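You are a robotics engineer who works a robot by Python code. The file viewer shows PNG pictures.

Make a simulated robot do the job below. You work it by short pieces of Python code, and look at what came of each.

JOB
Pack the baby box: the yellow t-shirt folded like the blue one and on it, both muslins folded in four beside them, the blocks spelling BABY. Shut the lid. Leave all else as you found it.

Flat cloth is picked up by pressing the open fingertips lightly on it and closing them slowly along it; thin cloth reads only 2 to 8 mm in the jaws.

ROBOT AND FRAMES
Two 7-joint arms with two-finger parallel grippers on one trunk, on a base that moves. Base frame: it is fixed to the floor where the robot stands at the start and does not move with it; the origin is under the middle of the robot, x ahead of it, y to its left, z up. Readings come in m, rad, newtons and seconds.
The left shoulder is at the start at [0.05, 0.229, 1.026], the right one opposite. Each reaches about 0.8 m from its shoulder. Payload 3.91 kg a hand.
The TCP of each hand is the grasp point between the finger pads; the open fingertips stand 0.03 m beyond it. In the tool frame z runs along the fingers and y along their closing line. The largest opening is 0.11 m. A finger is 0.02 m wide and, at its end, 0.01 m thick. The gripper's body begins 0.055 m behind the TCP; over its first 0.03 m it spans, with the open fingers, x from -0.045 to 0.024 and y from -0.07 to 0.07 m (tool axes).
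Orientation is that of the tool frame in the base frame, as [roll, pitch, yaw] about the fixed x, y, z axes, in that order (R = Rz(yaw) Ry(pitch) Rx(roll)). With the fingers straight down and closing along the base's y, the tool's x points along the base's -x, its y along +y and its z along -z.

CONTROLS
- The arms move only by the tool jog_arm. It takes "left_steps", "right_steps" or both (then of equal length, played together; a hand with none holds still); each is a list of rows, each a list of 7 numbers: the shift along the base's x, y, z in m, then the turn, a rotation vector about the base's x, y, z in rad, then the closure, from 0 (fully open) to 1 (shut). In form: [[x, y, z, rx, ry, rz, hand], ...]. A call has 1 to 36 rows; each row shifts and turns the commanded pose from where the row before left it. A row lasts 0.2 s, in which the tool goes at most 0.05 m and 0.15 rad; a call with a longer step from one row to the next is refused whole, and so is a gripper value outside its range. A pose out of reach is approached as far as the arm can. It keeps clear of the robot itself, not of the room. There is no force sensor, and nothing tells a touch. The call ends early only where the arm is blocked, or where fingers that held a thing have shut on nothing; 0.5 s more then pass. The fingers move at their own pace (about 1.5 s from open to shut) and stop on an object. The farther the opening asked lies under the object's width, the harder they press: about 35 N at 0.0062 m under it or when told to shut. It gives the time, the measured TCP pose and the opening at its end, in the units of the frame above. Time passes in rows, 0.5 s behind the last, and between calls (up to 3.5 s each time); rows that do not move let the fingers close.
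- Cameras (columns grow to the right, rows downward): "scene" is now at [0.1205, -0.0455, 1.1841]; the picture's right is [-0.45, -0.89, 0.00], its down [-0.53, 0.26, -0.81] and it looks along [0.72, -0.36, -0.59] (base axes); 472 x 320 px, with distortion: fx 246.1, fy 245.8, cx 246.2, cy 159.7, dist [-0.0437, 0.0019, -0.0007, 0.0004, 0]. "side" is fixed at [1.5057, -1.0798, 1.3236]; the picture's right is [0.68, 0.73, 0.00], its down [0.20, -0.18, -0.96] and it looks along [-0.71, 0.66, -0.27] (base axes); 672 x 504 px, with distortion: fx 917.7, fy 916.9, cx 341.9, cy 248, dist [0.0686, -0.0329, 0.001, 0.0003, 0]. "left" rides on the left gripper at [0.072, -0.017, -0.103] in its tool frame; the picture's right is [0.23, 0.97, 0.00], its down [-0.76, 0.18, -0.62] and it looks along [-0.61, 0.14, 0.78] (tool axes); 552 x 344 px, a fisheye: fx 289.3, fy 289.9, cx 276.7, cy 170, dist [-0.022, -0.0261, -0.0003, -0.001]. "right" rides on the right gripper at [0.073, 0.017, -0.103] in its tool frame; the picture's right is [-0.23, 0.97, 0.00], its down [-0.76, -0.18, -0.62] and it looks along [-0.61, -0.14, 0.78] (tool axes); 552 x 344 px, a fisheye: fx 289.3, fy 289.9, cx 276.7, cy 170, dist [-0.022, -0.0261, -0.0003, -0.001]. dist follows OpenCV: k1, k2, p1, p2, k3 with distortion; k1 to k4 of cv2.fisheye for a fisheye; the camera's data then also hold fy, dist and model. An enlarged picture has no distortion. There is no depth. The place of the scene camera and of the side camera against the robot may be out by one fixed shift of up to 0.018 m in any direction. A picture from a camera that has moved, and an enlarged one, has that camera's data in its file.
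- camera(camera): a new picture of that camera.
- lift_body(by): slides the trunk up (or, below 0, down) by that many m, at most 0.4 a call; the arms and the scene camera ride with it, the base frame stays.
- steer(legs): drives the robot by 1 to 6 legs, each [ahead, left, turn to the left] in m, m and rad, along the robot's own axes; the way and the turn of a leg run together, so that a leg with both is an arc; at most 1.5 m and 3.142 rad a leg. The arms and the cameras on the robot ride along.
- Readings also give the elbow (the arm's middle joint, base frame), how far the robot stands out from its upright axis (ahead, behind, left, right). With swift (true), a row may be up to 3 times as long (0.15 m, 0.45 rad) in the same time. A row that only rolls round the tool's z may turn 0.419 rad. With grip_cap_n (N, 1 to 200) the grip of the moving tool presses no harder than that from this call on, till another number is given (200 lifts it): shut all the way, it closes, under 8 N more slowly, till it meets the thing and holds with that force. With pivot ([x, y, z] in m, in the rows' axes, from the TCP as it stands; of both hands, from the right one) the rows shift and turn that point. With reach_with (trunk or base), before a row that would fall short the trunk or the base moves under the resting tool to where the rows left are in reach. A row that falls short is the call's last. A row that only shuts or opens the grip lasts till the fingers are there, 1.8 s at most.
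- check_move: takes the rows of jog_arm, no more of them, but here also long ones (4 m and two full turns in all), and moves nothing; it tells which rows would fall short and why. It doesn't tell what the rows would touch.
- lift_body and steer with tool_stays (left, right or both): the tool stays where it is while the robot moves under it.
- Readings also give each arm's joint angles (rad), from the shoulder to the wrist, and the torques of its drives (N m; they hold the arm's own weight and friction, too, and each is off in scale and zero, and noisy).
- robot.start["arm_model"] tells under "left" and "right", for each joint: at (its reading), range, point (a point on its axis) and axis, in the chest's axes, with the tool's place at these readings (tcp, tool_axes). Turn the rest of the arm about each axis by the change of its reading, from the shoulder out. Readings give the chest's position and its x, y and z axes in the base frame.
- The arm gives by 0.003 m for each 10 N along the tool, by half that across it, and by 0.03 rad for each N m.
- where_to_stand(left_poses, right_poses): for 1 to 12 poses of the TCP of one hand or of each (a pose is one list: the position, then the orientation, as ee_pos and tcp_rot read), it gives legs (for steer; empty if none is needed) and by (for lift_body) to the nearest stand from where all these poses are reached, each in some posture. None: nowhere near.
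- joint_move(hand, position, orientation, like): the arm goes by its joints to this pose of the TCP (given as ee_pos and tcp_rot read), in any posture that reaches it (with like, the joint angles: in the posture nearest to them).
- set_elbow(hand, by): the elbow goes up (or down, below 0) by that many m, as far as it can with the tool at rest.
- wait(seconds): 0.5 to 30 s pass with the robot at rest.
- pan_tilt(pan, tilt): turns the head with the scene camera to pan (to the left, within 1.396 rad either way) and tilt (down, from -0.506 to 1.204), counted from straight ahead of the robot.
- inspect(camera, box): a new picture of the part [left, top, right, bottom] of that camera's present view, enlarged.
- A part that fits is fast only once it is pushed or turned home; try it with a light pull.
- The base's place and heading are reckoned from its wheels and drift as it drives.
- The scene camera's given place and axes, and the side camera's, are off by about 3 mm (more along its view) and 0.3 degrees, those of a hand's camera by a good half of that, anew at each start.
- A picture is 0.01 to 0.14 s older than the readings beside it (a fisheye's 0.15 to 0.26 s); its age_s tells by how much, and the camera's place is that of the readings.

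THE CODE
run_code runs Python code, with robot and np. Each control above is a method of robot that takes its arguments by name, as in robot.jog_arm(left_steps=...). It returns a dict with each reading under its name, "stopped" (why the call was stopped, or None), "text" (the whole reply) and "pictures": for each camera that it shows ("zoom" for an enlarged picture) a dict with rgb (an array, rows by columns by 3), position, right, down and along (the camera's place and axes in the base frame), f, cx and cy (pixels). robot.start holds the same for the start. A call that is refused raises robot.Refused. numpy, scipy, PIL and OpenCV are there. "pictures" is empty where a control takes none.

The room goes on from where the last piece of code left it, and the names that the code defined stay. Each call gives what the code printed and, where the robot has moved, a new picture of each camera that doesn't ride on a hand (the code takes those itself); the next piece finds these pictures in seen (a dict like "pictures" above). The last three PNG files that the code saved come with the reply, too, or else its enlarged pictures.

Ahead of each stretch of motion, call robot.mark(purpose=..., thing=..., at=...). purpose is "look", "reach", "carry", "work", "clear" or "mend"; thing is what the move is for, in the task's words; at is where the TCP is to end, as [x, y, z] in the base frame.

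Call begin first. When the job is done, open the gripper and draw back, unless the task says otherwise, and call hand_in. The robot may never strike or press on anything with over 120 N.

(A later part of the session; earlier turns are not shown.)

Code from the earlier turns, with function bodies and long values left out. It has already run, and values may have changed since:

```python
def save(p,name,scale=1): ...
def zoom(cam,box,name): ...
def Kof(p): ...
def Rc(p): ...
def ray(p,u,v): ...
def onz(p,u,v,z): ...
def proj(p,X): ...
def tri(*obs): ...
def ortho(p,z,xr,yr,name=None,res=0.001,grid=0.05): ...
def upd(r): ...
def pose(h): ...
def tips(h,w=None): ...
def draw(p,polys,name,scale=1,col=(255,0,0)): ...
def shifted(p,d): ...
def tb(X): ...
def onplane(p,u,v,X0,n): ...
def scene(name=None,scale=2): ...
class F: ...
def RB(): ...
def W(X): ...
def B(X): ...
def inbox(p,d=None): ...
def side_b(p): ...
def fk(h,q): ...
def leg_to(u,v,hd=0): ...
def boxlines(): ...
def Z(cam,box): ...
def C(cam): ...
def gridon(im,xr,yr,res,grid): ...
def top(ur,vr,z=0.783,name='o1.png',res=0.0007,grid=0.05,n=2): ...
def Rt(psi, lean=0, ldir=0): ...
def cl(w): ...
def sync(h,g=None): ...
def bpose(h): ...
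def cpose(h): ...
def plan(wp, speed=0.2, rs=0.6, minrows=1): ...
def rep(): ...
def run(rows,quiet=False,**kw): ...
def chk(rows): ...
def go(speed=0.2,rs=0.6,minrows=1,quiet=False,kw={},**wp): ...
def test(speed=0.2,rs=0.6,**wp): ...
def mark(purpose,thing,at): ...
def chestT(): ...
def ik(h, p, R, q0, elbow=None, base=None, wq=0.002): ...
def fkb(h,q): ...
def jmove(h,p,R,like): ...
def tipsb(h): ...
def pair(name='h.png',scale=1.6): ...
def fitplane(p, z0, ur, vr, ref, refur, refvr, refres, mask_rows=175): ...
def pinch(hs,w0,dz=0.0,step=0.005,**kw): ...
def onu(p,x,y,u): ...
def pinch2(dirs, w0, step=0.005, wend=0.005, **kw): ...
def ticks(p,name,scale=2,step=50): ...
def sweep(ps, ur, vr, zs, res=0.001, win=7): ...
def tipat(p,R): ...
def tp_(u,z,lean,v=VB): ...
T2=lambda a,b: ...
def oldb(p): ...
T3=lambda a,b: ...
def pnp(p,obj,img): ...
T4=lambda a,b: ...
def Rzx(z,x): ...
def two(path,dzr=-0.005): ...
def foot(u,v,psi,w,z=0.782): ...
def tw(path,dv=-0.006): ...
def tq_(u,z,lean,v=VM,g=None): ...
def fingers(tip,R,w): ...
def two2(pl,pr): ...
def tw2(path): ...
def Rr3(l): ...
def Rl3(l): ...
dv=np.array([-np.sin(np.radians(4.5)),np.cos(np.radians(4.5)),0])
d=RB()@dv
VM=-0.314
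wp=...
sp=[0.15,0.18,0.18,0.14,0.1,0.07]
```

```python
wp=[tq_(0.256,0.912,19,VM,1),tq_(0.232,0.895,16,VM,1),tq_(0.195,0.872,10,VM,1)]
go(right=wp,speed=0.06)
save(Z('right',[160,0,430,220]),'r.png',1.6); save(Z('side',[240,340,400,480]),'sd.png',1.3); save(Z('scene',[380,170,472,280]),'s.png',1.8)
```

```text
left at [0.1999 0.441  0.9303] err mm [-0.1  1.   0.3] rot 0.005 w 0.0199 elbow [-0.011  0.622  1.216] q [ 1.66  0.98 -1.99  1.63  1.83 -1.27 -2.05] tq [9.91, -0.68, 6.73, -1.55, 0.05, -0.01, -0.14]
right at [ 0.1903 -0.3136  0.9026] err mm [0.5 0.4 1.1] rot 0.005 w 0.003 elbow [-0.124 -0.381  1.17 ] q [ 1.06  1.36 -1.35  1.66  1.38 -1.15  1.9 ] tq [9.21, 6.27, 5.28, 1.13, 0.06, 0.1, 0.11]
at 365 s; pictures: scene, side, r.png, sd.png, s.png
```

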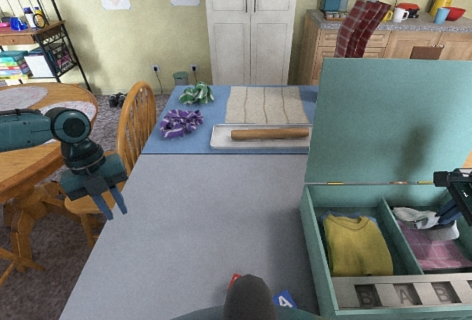

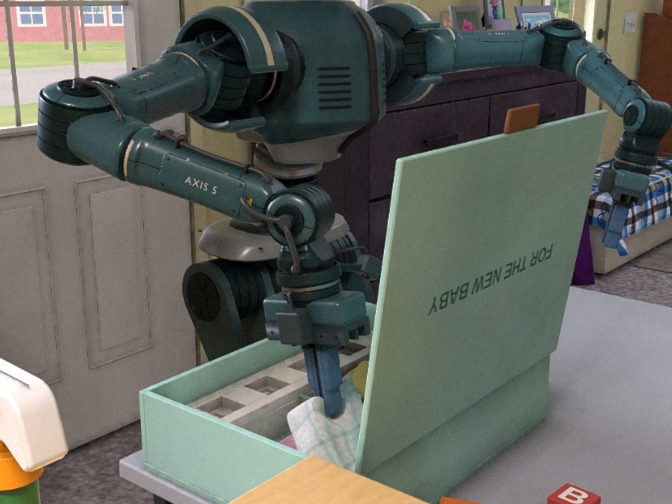

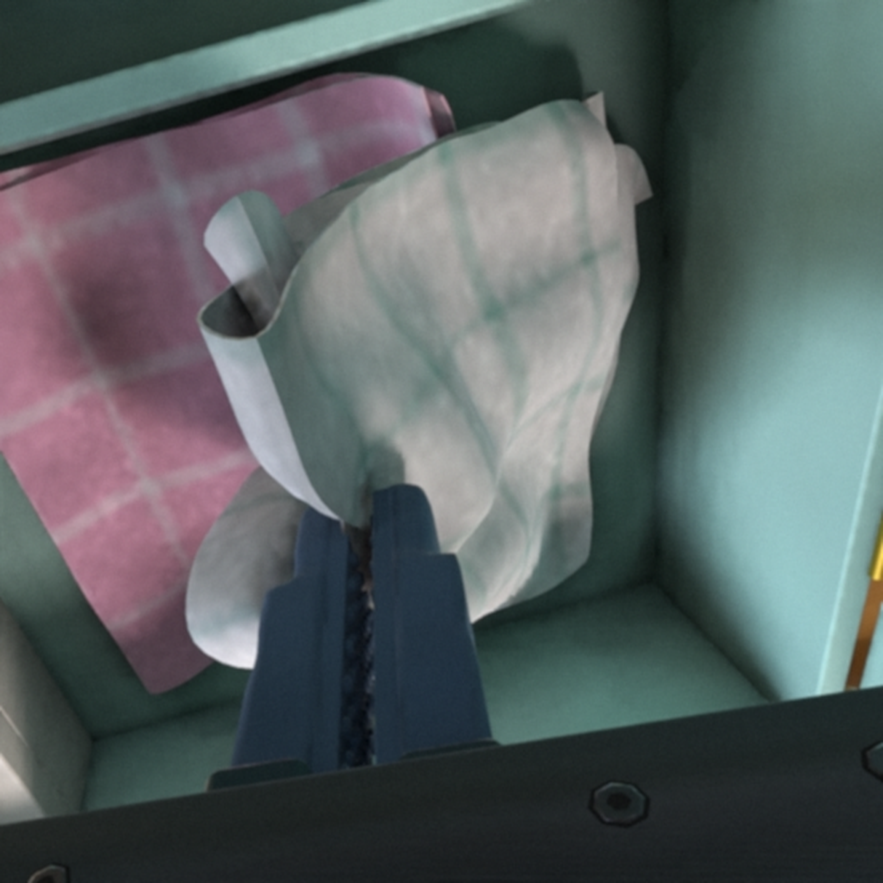

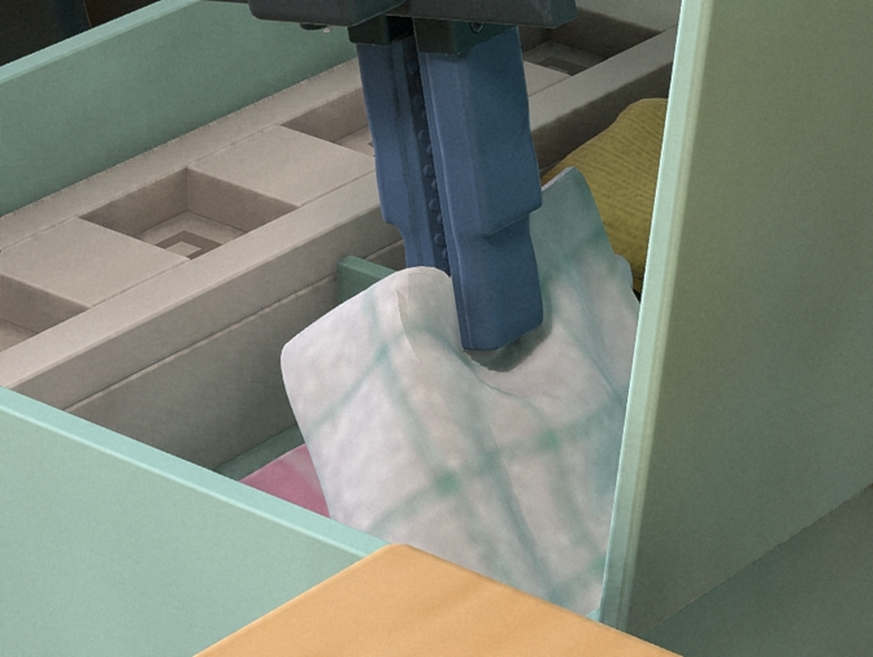

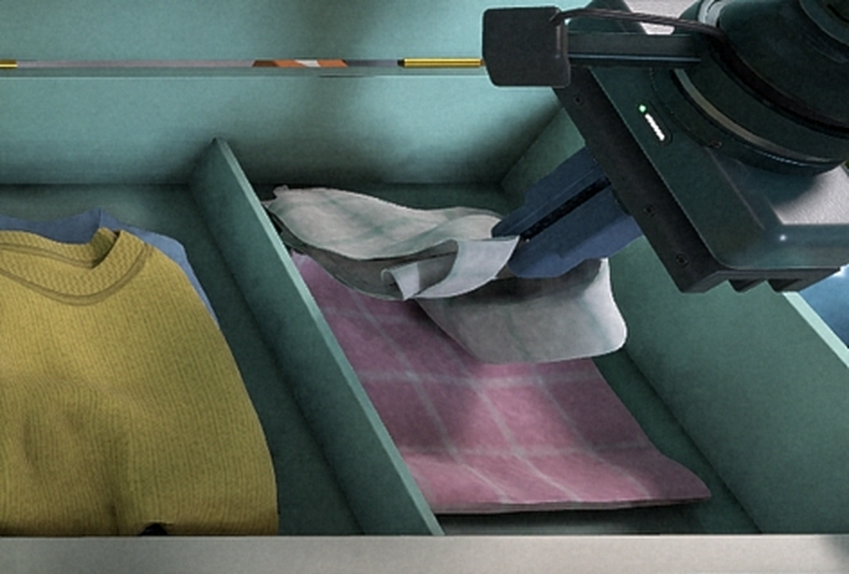

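```python
wp=[tq_(0.16,0.843,5,VM,1),tq_(0.134,0.81,0,VM,1)]
go(right=wp,speed=0.06)
save(Z('right',[180,0,480,220]),'r.png',1.6); save(Z('side',[240,340,400,480]),'sd.png',1.3); save(Z('scene',[380,170,472,280]),'s.png',1.8)
```

```text
left at [0.1999 0.441  0.9304] err mm [-0.1  1.   0.4] rot 0.005 w 0.0199 elbow [-0.011  0.622  1.216] q [ 1.66  0.98 -1.99  1.63  1.83 -1.27 -2.05] tq [9.79, -0.05, 6.73, -1.74, 0.07, -0.07, -0.22]
right at [ 0.1347 -0.3134  0.8407] err mm [0.7 0.6 0.7] rot 0.003 w 0.0032 elbow [-0.126 -0.382  1.165] q [ 1.03  1.36 -1.51  1.66  1.41 -1.12  1.9 ] tq [7.72, 7.07, 4.49, 1.74, 0.05, -0.11, 0.15]
at 367 s; pictures: scene, side, r.png, sd.png, s.png
```

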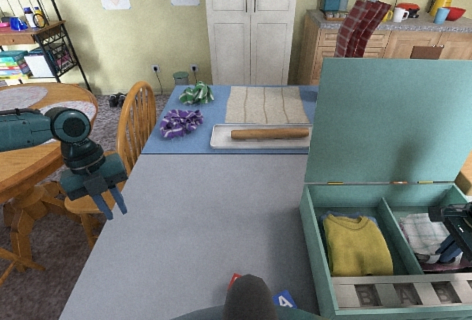

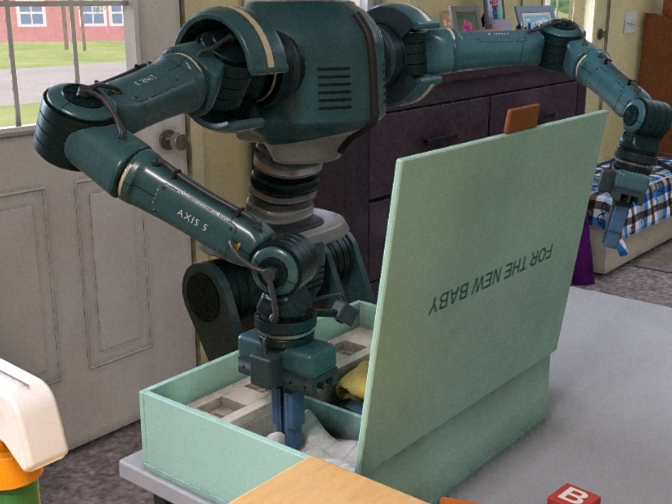

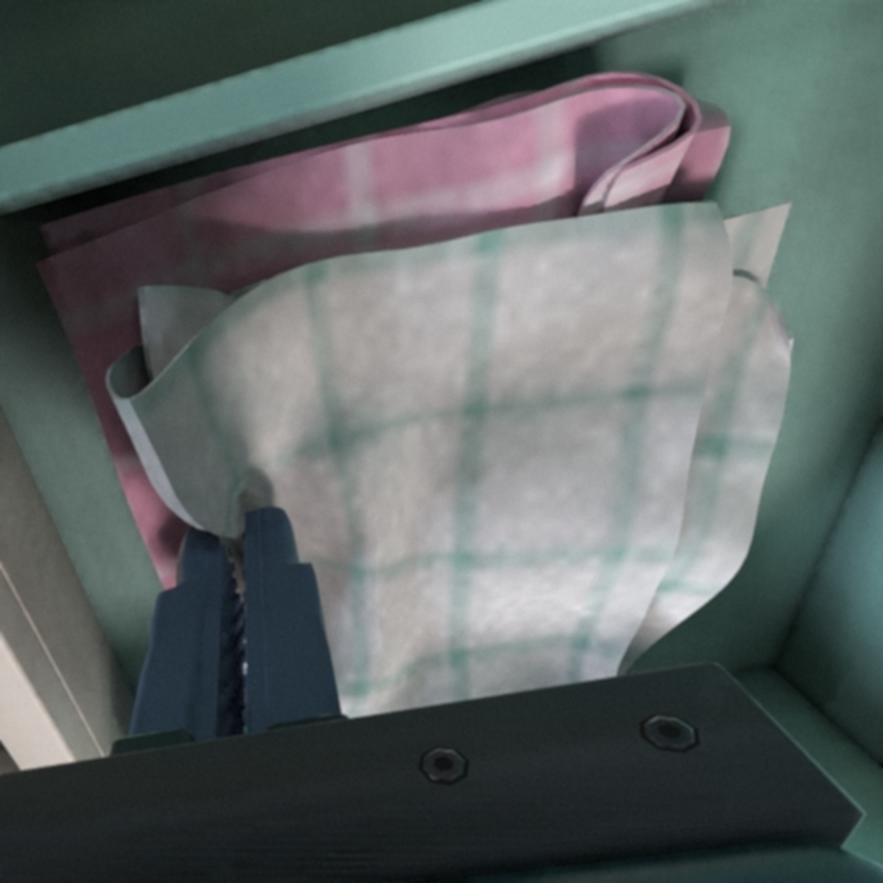

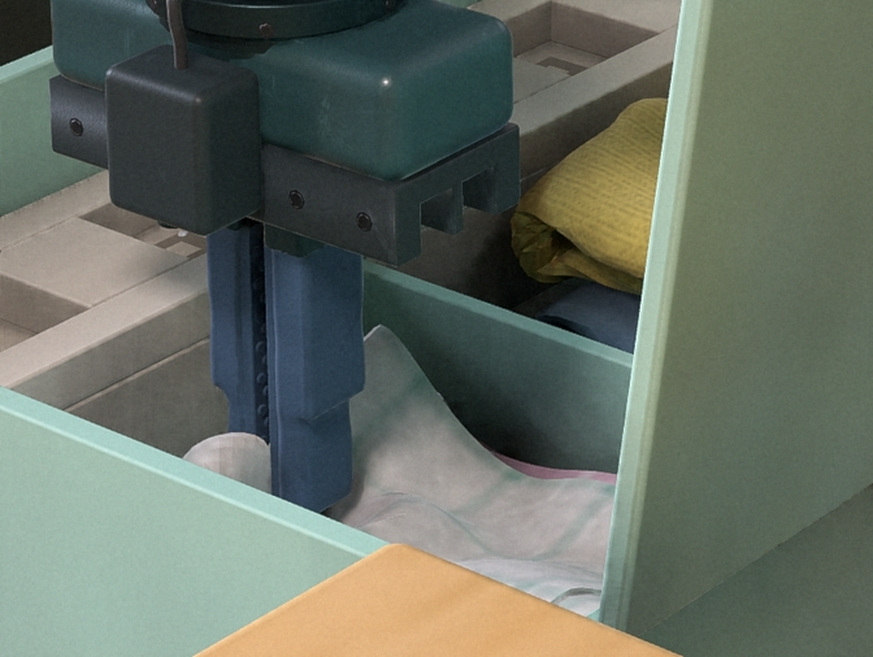

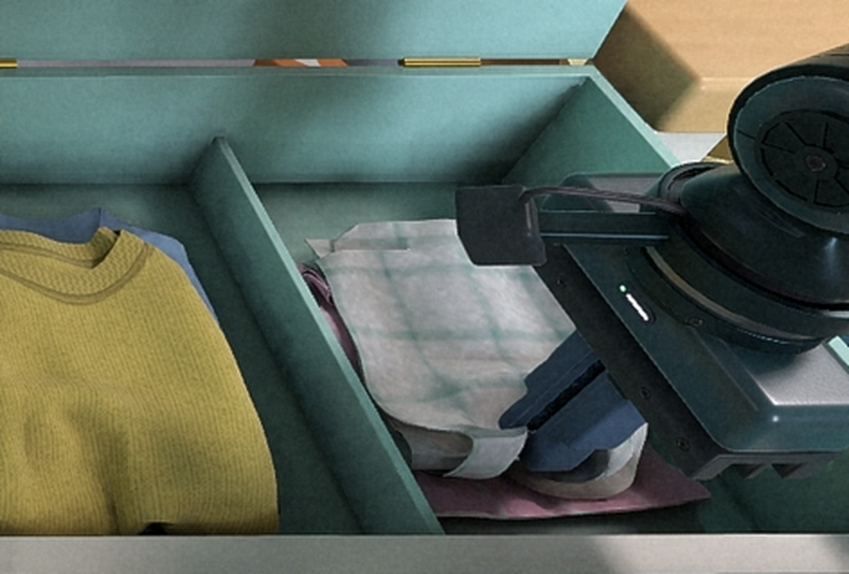

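```python
mark('mend','white muslin: lift off the pink one\'s curled edge',(0.24,VM,0.98))
go(right=[tq_(0.162,0.812,2,VM,1)],speed=0.05)
save(Z('right',[160,0,460,220]),'r0.png',1.4)
wp=[tq_(0.195,0.845,8,VM,1),tq_(0.225,0.89,14,VM,1),tq_(0.24,0.955,16,VM,1)]
go(right=wp,speed=0.07)
save(Z('right',[100,0,400,220]),'r.png',1.6); save(Z('scene',[380,170,472,280]),'s.png',1.8)
```

```text
left at [0.2    0.4409 0.9303] err mm [-0.   0.9  0.3] rot 0.005 w 0.0199 elbow [-0.011  0.622  1.216] q [ 1.66  0.98 -1.99  1.63  1.83 -1.27 -2.05] tq [10.19, -0.88, 6.59, -1.97, 0.17, 0.0, -0.19]
right at [ 0.162  -0.3135  0.843 ] err mm [1.  0.5 1. ] rot 0.005 w 0.003 elbow [-0.111 -0.376  1.157] q [ 1.05  1.31 -1.49  1.58  1.41 -1.12  1.88] tq [8.94, 5.74, 5.14, 1.27, -0.08, 0.01, 0.12]
left at [0.1999 0.4409 0.9303] err mm [-0.1  0.9  0.3] rot 0.005 w 0.0199 elbow [-0.011  0.622  1.216] q [ 1.66  0.98 -1.99  1.63  1.83 -1.27 -2.05] tq [10.09, -0.76, 6.79, -1.38, 0.12, -0.08, -0.16]
right at [ 0.2318 -0.314   0.9848] err mm [0. 0. 1.] rot 0.006 w 0.003 elbow [-0.112 -0.38   1.182] q [ 1.23  1.34 -1.29  1.64  1.42 -1.26  1.87] tq [10.48, 4.15, 6.18, 1.03, 0.0, 0.13, 0.08]
at 372 s; pictures: scene, side, r0.png, r.png, s.png
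```

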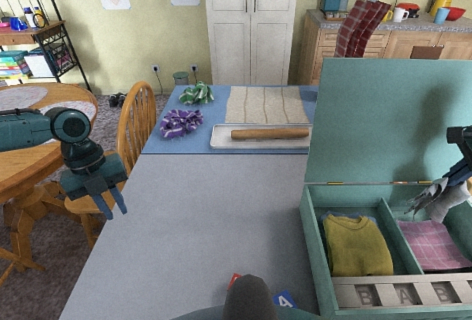

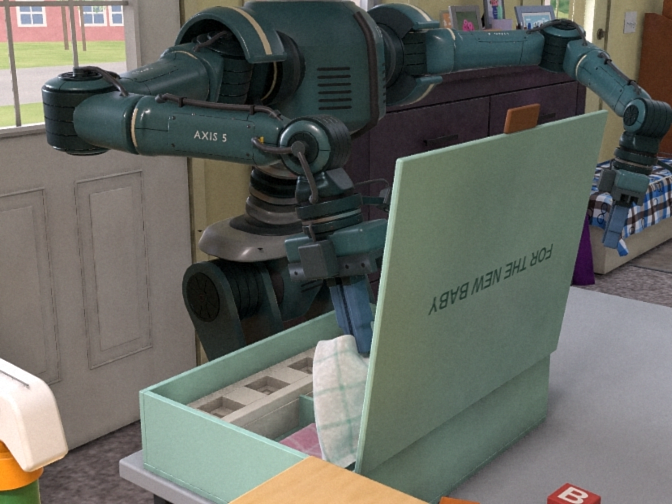

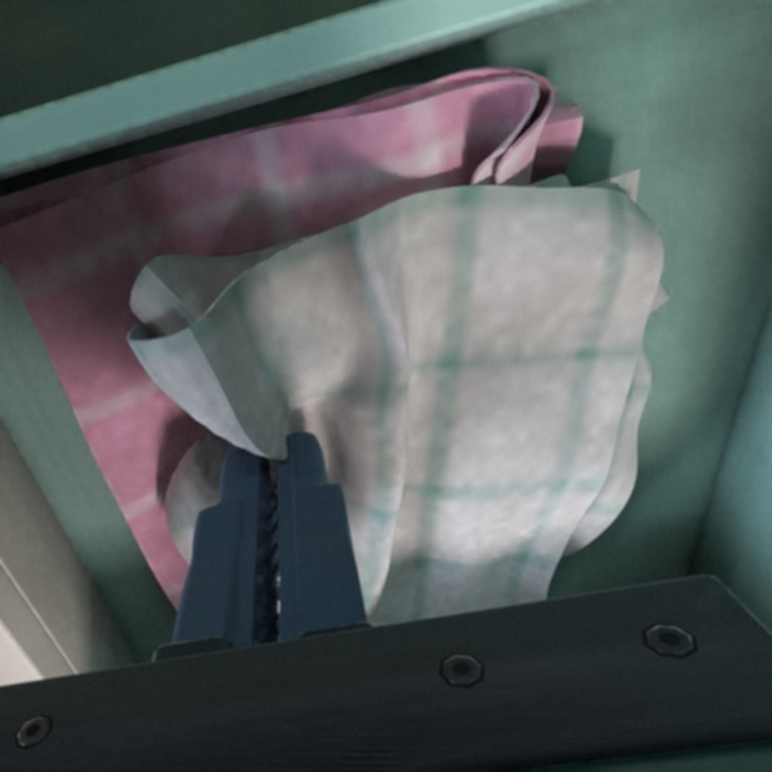

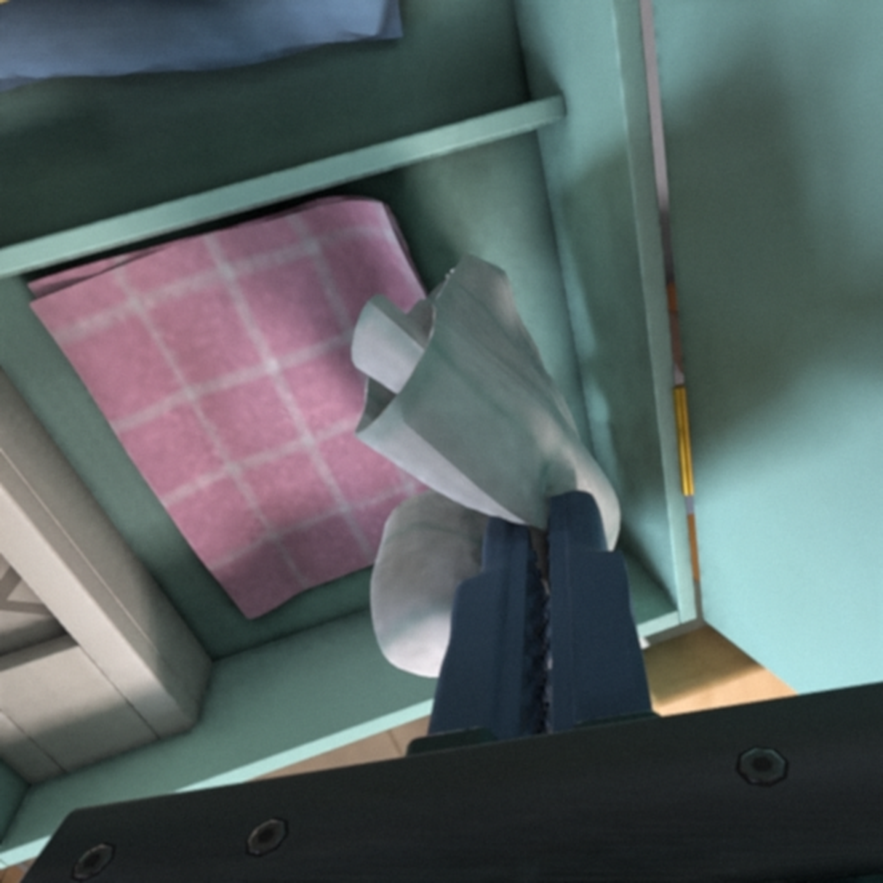

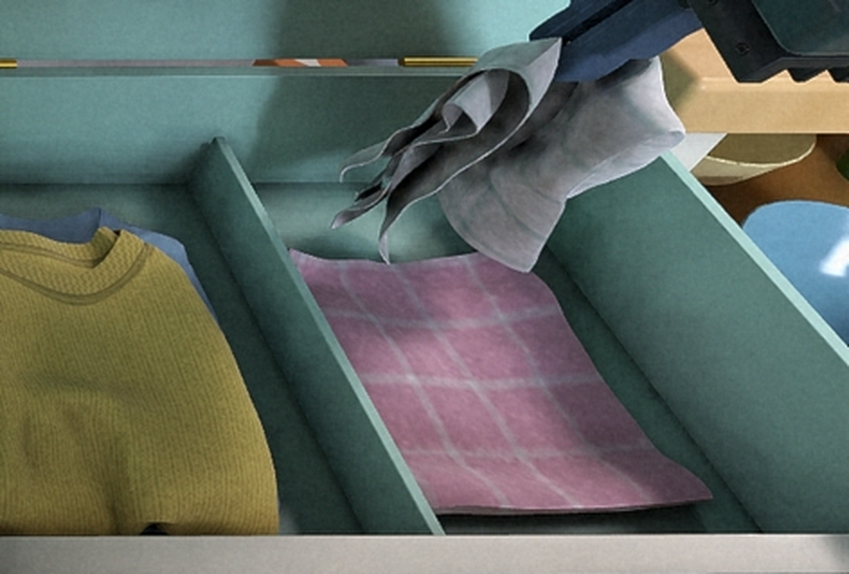

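```python
mark('carry','folded white muslin',(0.12,VM,0.842))
wp=[tq_(0.218,0.94,17,VM,1),tq_(0.216,0.917,17,VM,1),tq_(0.19,0.899,14,VM,1),tq_(0.16,0.873,9,VM,1)]
go(right=wp,speed=0.06)
save(Z('right',[160,0,430,220]),'r.png',1.6); save(Z('side',[240,340,400,480]),'sd.png',1.3); save(Z('scene',[380,170,472,280]),'s.png',1.8)
```

```text
left at [0.1999 0.4409 0.9303] err mm [-0.1  0.9  0.3] rot 0.005 w 0.0199 elbow [-0.011  0.622  1.216] q [ 1.66  0.98 -1.99  1.63  1.83 -1.27 -2.05] tq [10.06, -0.85, 6.5, -1.61, 0.07, -0.05, -0.17]
right at [ 0.1549 -0.3139  0.9031] err mm [-0.4  0.1  0.5] rot 0.004 w 0.003 elbow [-0.15  -0.388  1.183] q [ 1.05  1.46 -1.37  1.78  1.39 -1.12  1.92] tq [7.22, 5.72, 5.21, 0.9, -0.1, 0.16, 0.09]
at 374 s; pictures: scene, side, r.png, sd.png, s.png
```

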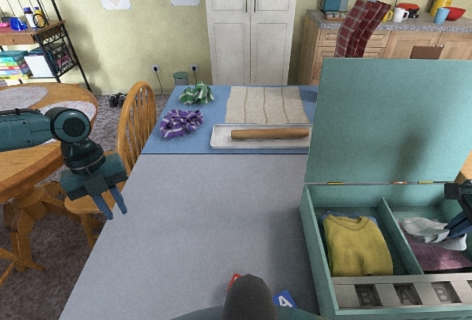

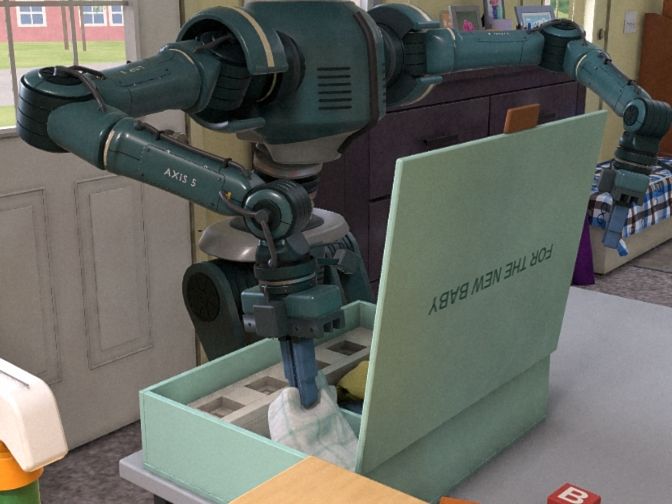

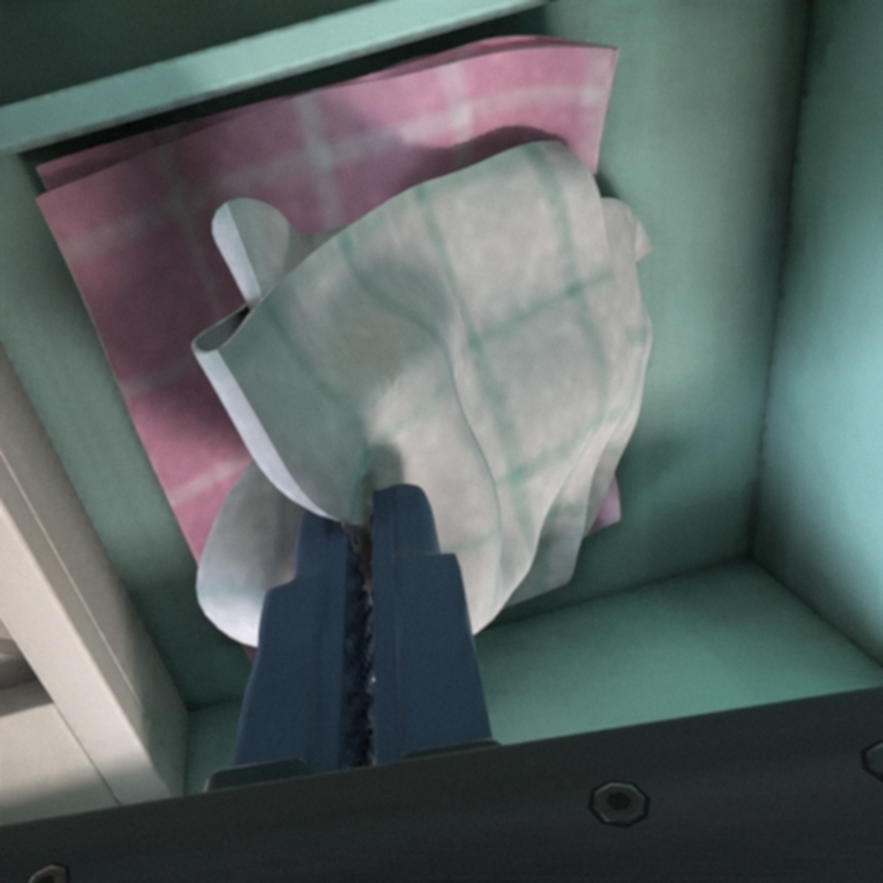

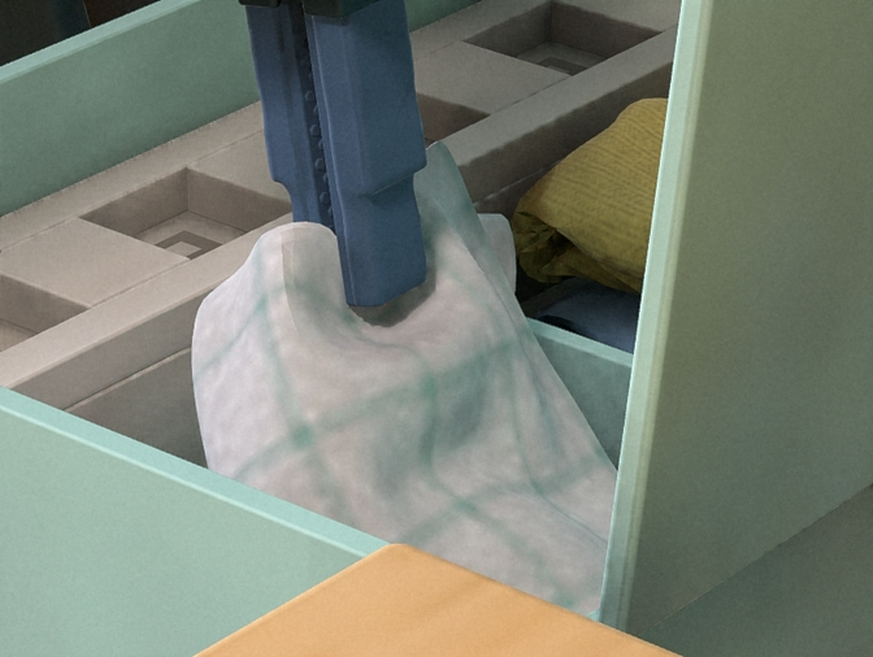

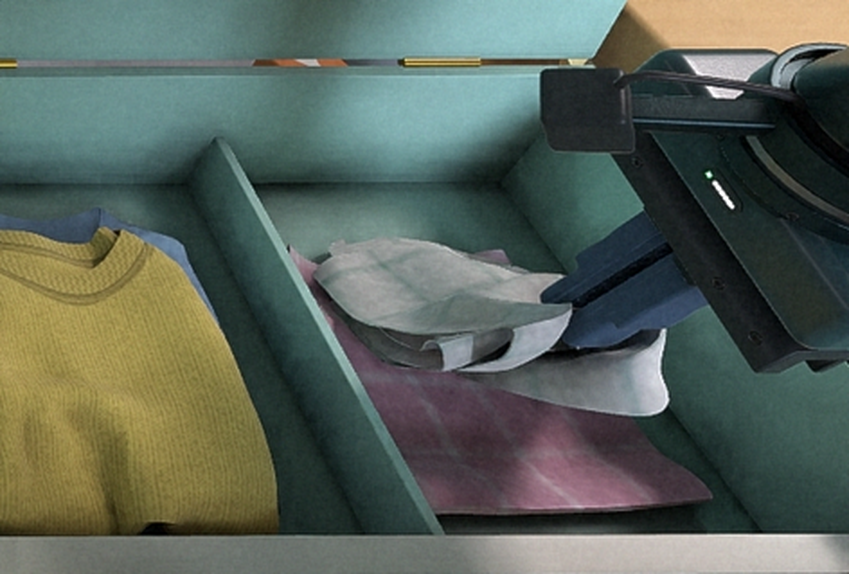

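```python
wp=[tq_(0.133,0.84,3,-0.310,1),tq_(0.121,0.811,0,-0.307,1)]
go(right=wp,speed=0.06)
save(Z('right',[180,0,480,220]),'r.png',1.6); save(Z('side',[240,340,400,480]),'sd.png',1.3); save(Z('scene',[380,170,472,280]),'s.png',1.8)
```

```text
left at [0.1998 0.441  0.9303] err mm [-0.2  1.   0.3] rot 0.005 w 0.0199 elbow [-0.011  0.622  1.216] q [ 1.66  0.98 -1.99  1.63  1.83 -1.27 -2.05] tq [9.62, -1.05, 6.28, -1.72, 0.1, 0.02, -0.2]
right at [ 0.1215 -0.3068  0.8413] err mm [0.5 0.2 0.3] rot 0.005 w 0.003 elbow [-0.133 -0.384  1.169] q [ 1.03  1.39 -1.52  1.71  1.4  -1.11  1.93] tq [7.54, 6.88, 5.07, 2.04, -0.03, -0.03, 0.1]
at 376 s; pictures: scene, side, r.png, sd.png, s.png
```

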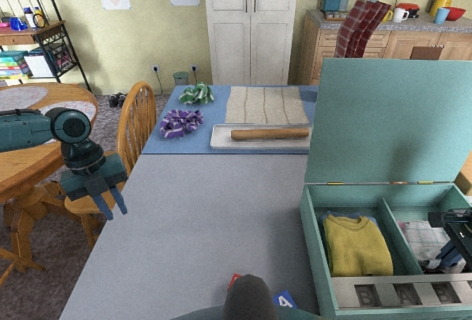

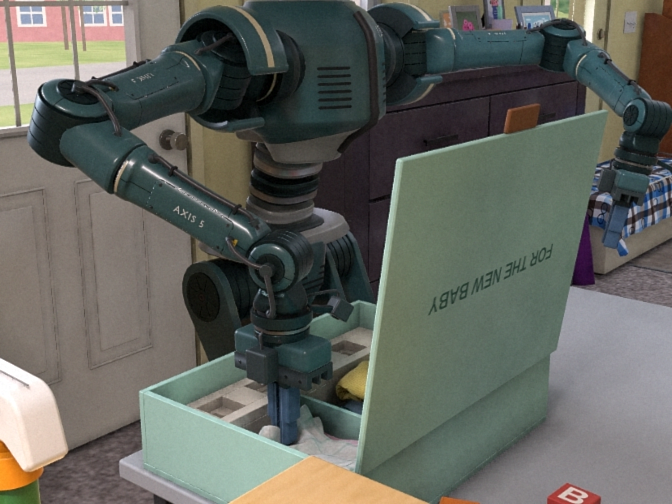

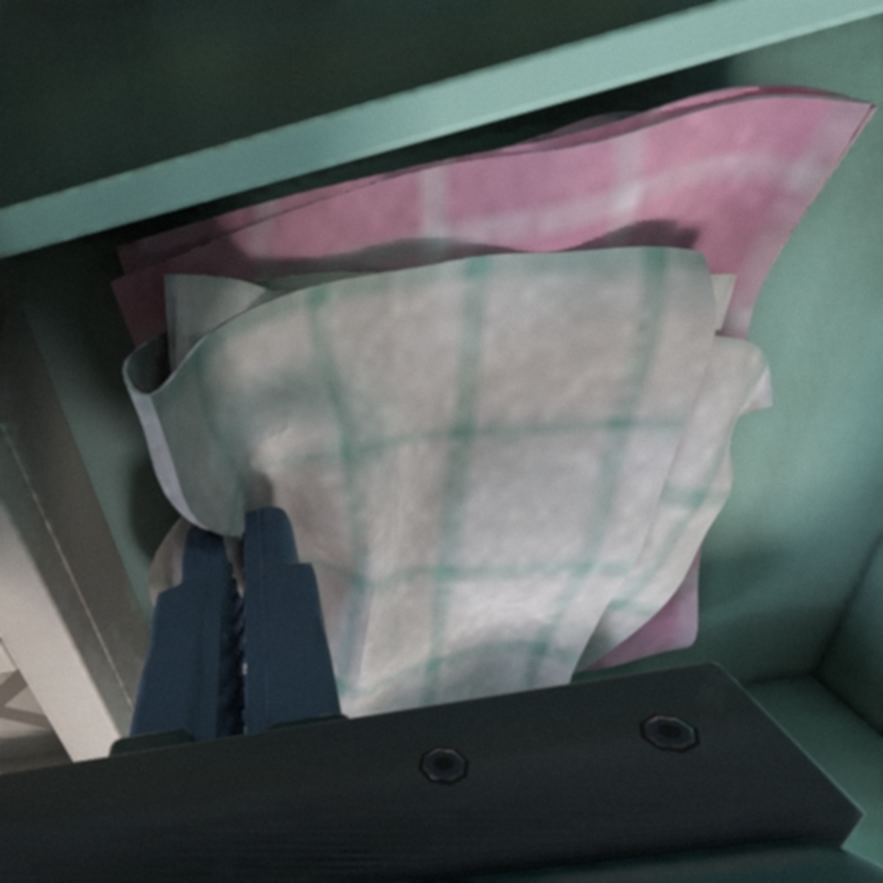

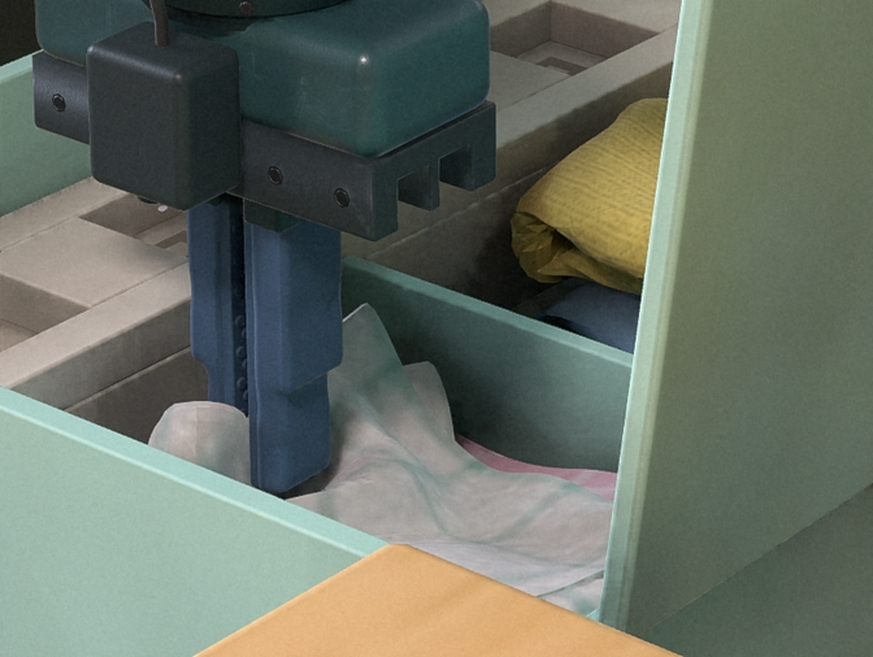

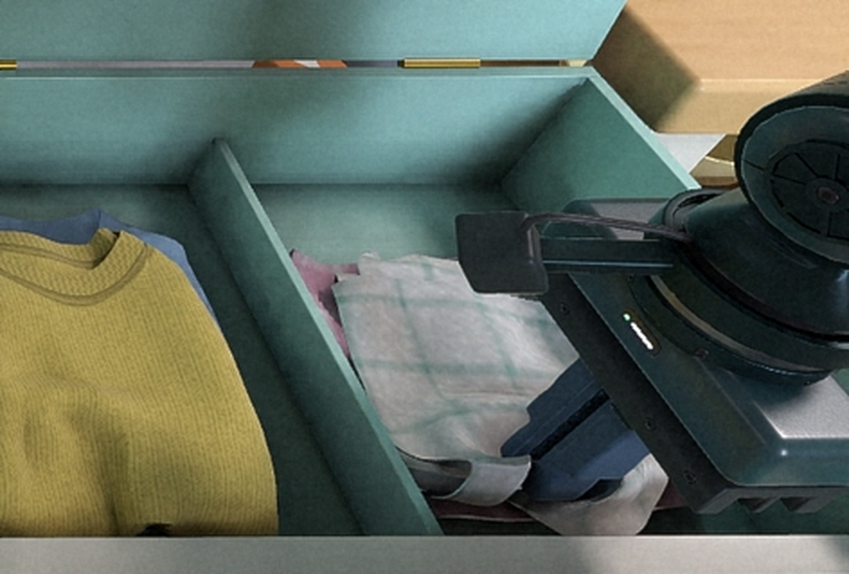

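```python
mark('clear','folded white muslin',(0.16,-0.34,0.93))
go(right=[(np.array([0.126,-0.307,0.84]),Rt(90),cl(0.028))],minrows=3,quiet=True)
go(right=[(np.array([0.127,-0.307,0.875]),Rt(90),cl(0.03)),(np.array([0.16,-0.335,0.93]),Rt(95),cl(0.03))],speed=[0.08,0.15])
zr=Z('right',[150,0,430,30]); save(zr,'r.png',1.8); save(Z('side',[240,340,400,480]),'sd.png',1.3); zs=Z('scene',[380,180,472,290]); save(zs,'s.png',2.2)
```

```text
left at [0.1999 0.4409 0.9303] err mm [-0.1  0.9  0.3] rot 0.005 w 0.0199 elbow [-0.011  0.622  1.216] q [ 1.66  0.98 -1.99  1.63  1.83 -1.27 -2.05] tq [9.98, -1.06, 6.46, -1.49, 0.05, -0.04, -0.16]
right at [ 0.1599 -0.335   0.9311] err mm [-0.1  0.   1.1] rot 0.007 w 0.0281 elbow [-0.13  -0.384  1.182] q [ 1.17  1.4  -1.38  1.63  1.5  -1.37  1.72] tq [7.9, 5.04, 5.46, 1.55, -0.04, 0.03, 0.1]
at 378 s; pictures: scene, side, r.png, sd.png, s.png
```

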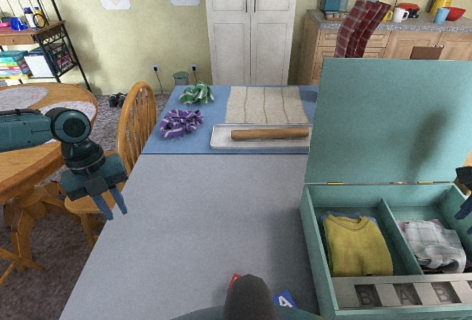

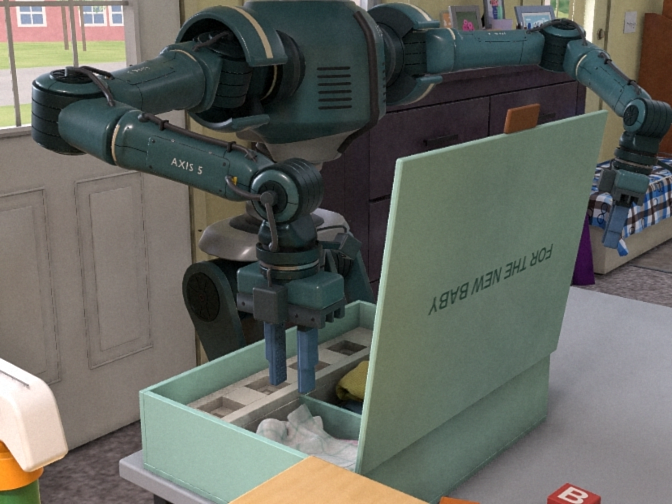

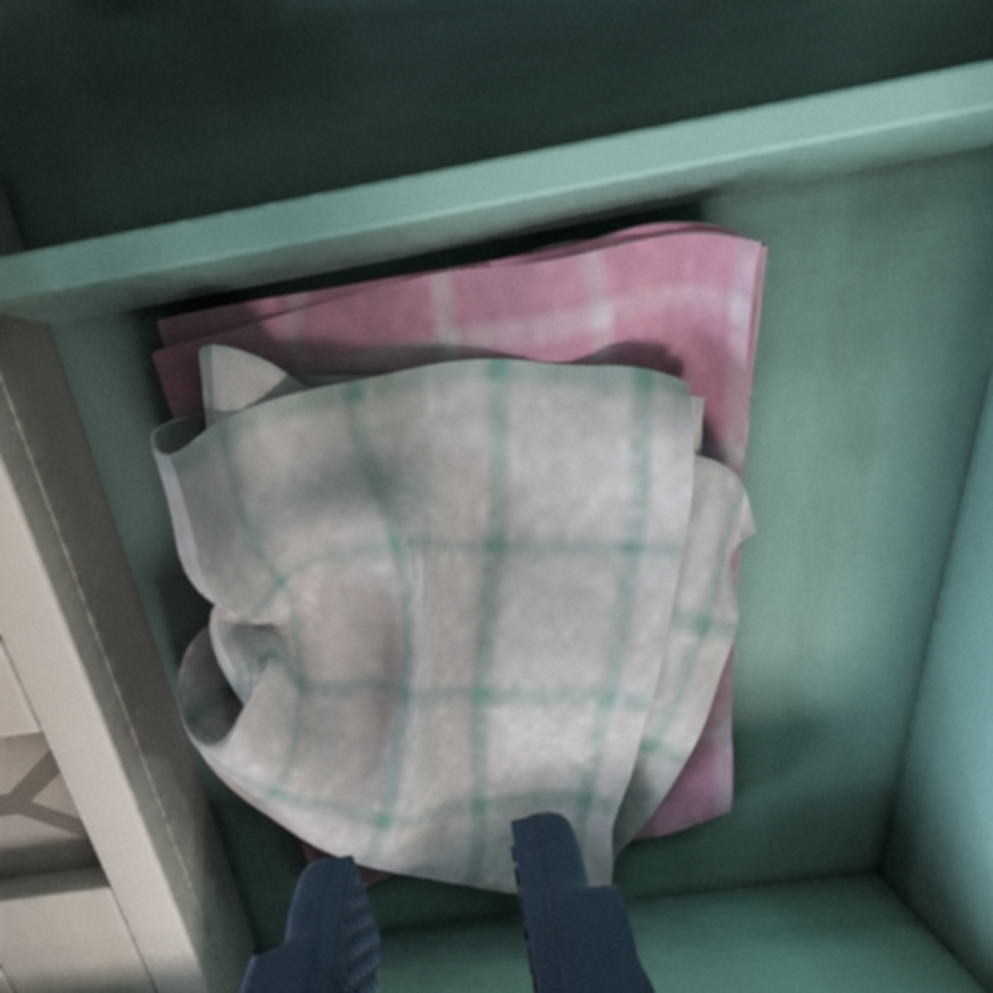

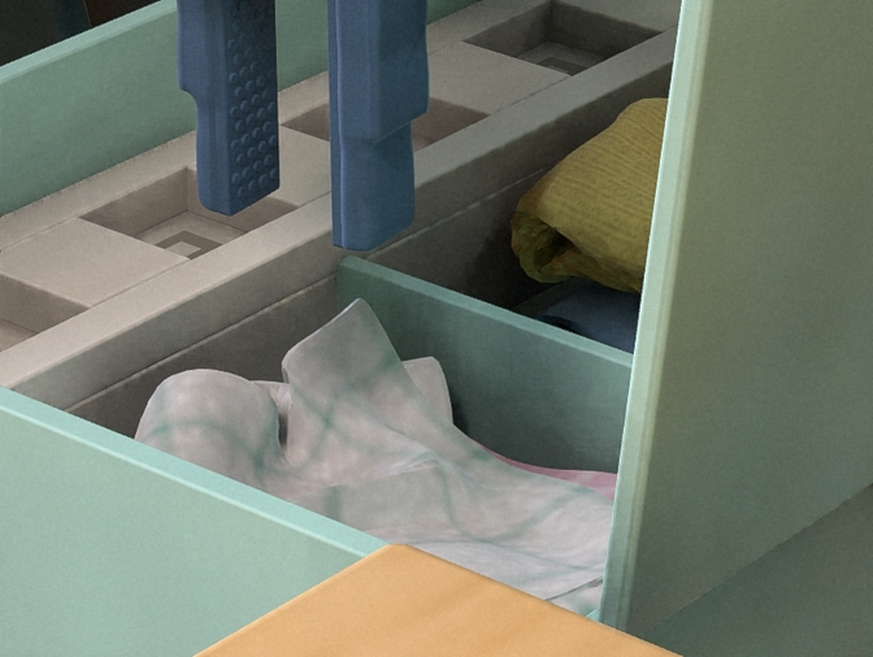

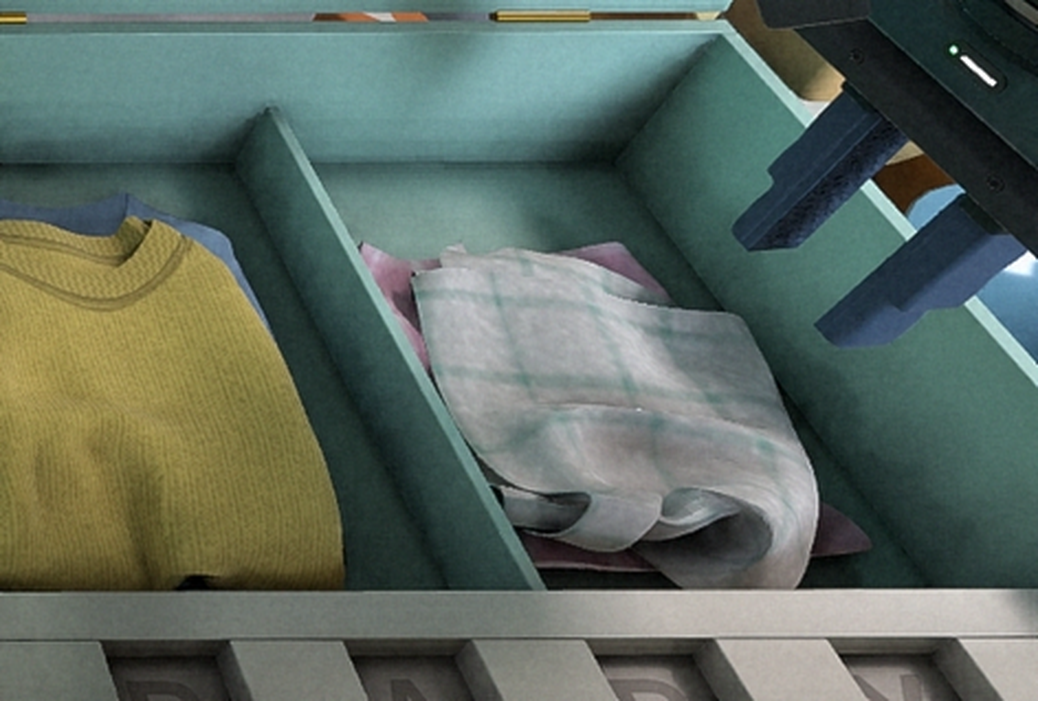

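```python
zs=Z('scene',[412,232,462,282]); save(zs,'s.png',2.4)
zr=Z('right',[165,0,300,125]); save(zr,'r.png',1.8)
zsd=Z('side',[245,395,345,465]); save(zsd,'sd.png',1.5)
print(zs['rgb'].shape,zr['rgb'].shape,zsd['rgb'].shape)
```

```text
(319, 472, 3) (552, 552, 3) (506, 672, 3)
at 378 s; pictures: s.png, r.png, sd.png
```

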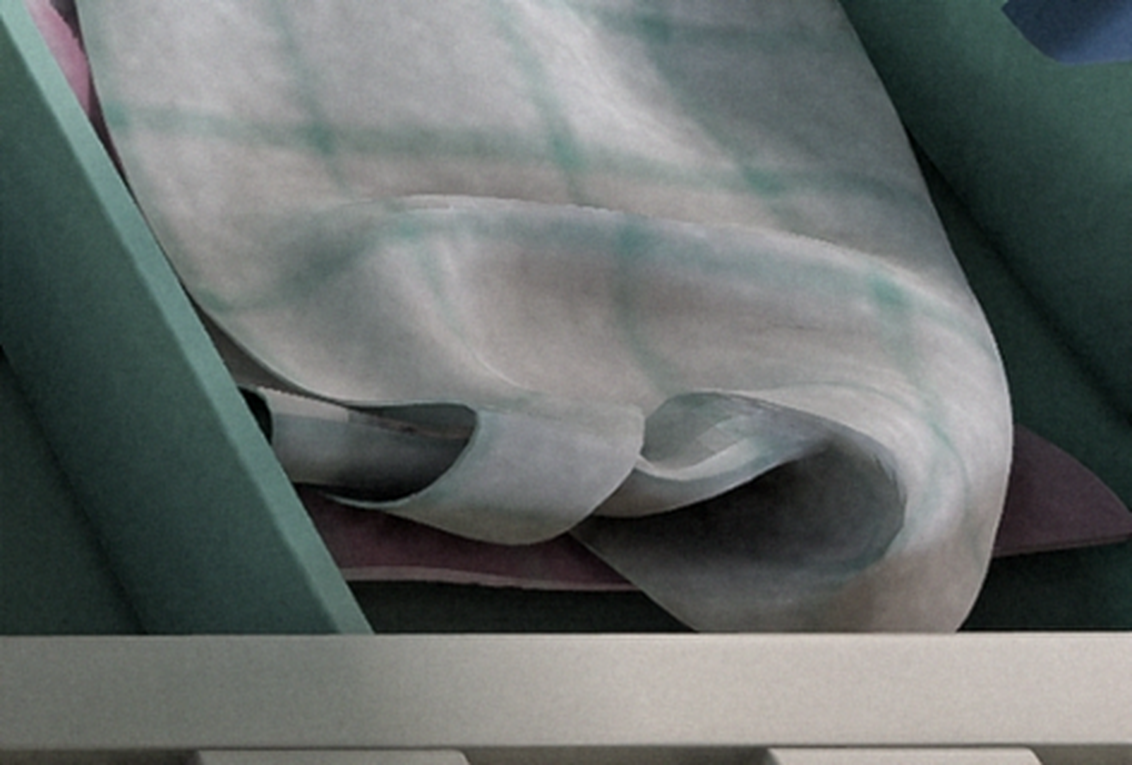

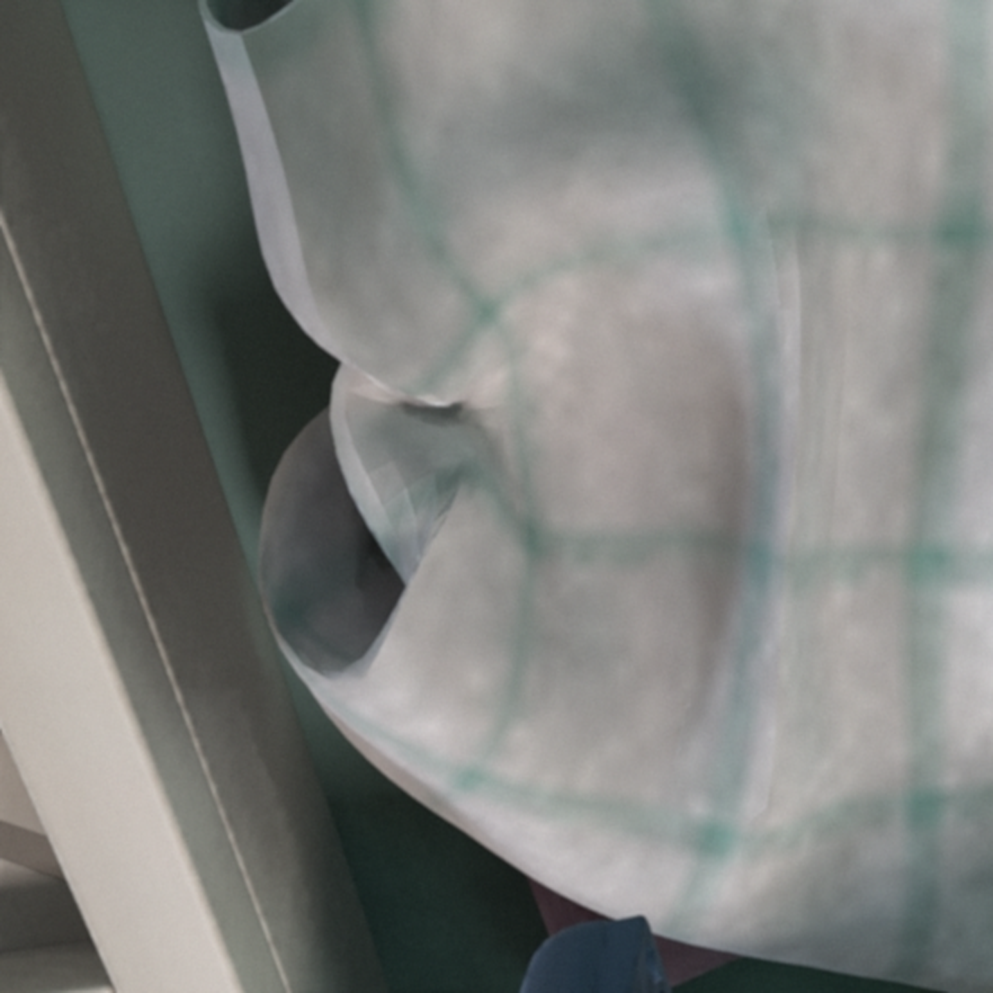

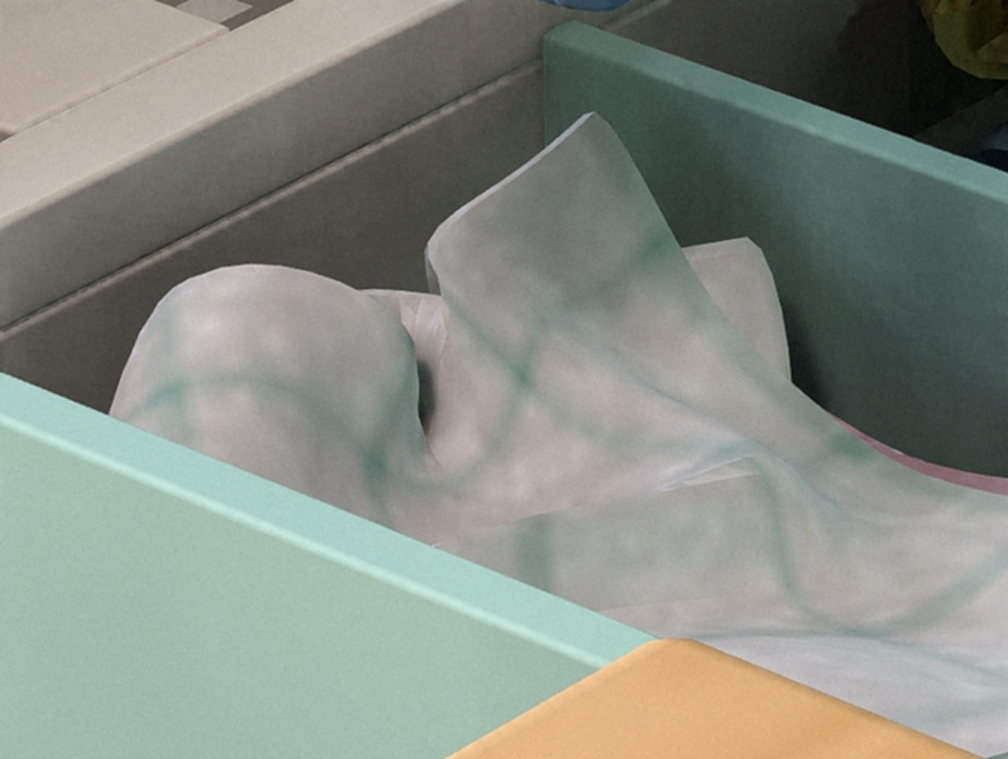

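```python
k=1/2.4; m=1/1.8; n=1/1.5
print('kink',tri((zs,643*k,440*k),(zr,345*m,362*m),(zsd,428*n,255*n)))
print('left top corner',tri((zs,477*k,408*k),(zr,240*m,32*m),(zsd,592*n,113*n)))
print('cross a',tri((zr,488*m,308*m),(zsd,522*n,380*n)))
print('cross b',tri((zr,533*m,542*m),(zsd,378*n,468*n)))
print('cross c',tri((zr,470*m,778*m),(zs,930*k,425*k)))
print('cone top lip',tri((zr,400*m,600*m),(zs,790*k,412*k)))
print('cone right lip',tri((zr,335*m,678*m),(zs,903*k,490*k)))
print('cone bottom lip',tri((zr,278*m,610*m),(zs,860*k,578*k)))
for z in (0.79,0.80): print(z,onz(zr,262*m,560*m,z).round(3),onz(zr,328*m,410*m,z).round(3),onz(zs,572*k,535*k,z).round(3))
print('pleat ridge',tri((zr,762*m,552*m),(zs,632*k,235*k)))
im=ortho(zr,0.82,(0.07,0.19),(-0.39,-0.25),None,0.0002,0); gridon(im,(0.07,0.19),(-0.39,-0.25),0.0002,0.01).save('r.png')
```

```text
kink (array([ 0.1158, -0.2888,  0.836 ]), [0.0026, 0.0039, 0.0028])
left top corner (array([ 0.1169, -0.2605,  0.8435]), [0.0025, 0.0039, 0.0029])
cross a (array([ 0.1311, -0.2897,  0.8271]), [0.0026, 0.0026])
cross b (array([ 0.1299, -0.3137,  0.8255]), [0.0029, 0.0029])
cross c (array([ 0.1166, -0.3362,  0.8337]), [0.0029, 0.0029])
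cone top lip (array([ 0.1162, -0.3132,  0.8376]), [0.0036, 0.0036])
cone right lip (array([ 0.1052, -0.3217,  0.8369]), [0.0023, 0.0023])
cone bottom lip (array([ 0.0972, -0.3167,  0.8252]), [0.0023, 0.0023])
0.79 [ 0.083 -0.321  0.79 ] [ 0.098 -0.305  0.79 ] [ 0.12  -0.303  0.79 ]
0.8 [ 0.087 -0.319  0.8  ] [ 0.101 -0.303  0.8  ] [ 0.116 -0.295  0.8  ]
pleat ridge (array([ 0.1544, -0.32  ,  0.8207]), [0.0022, 0.0022])
at 378 s; pictures: r.png
```

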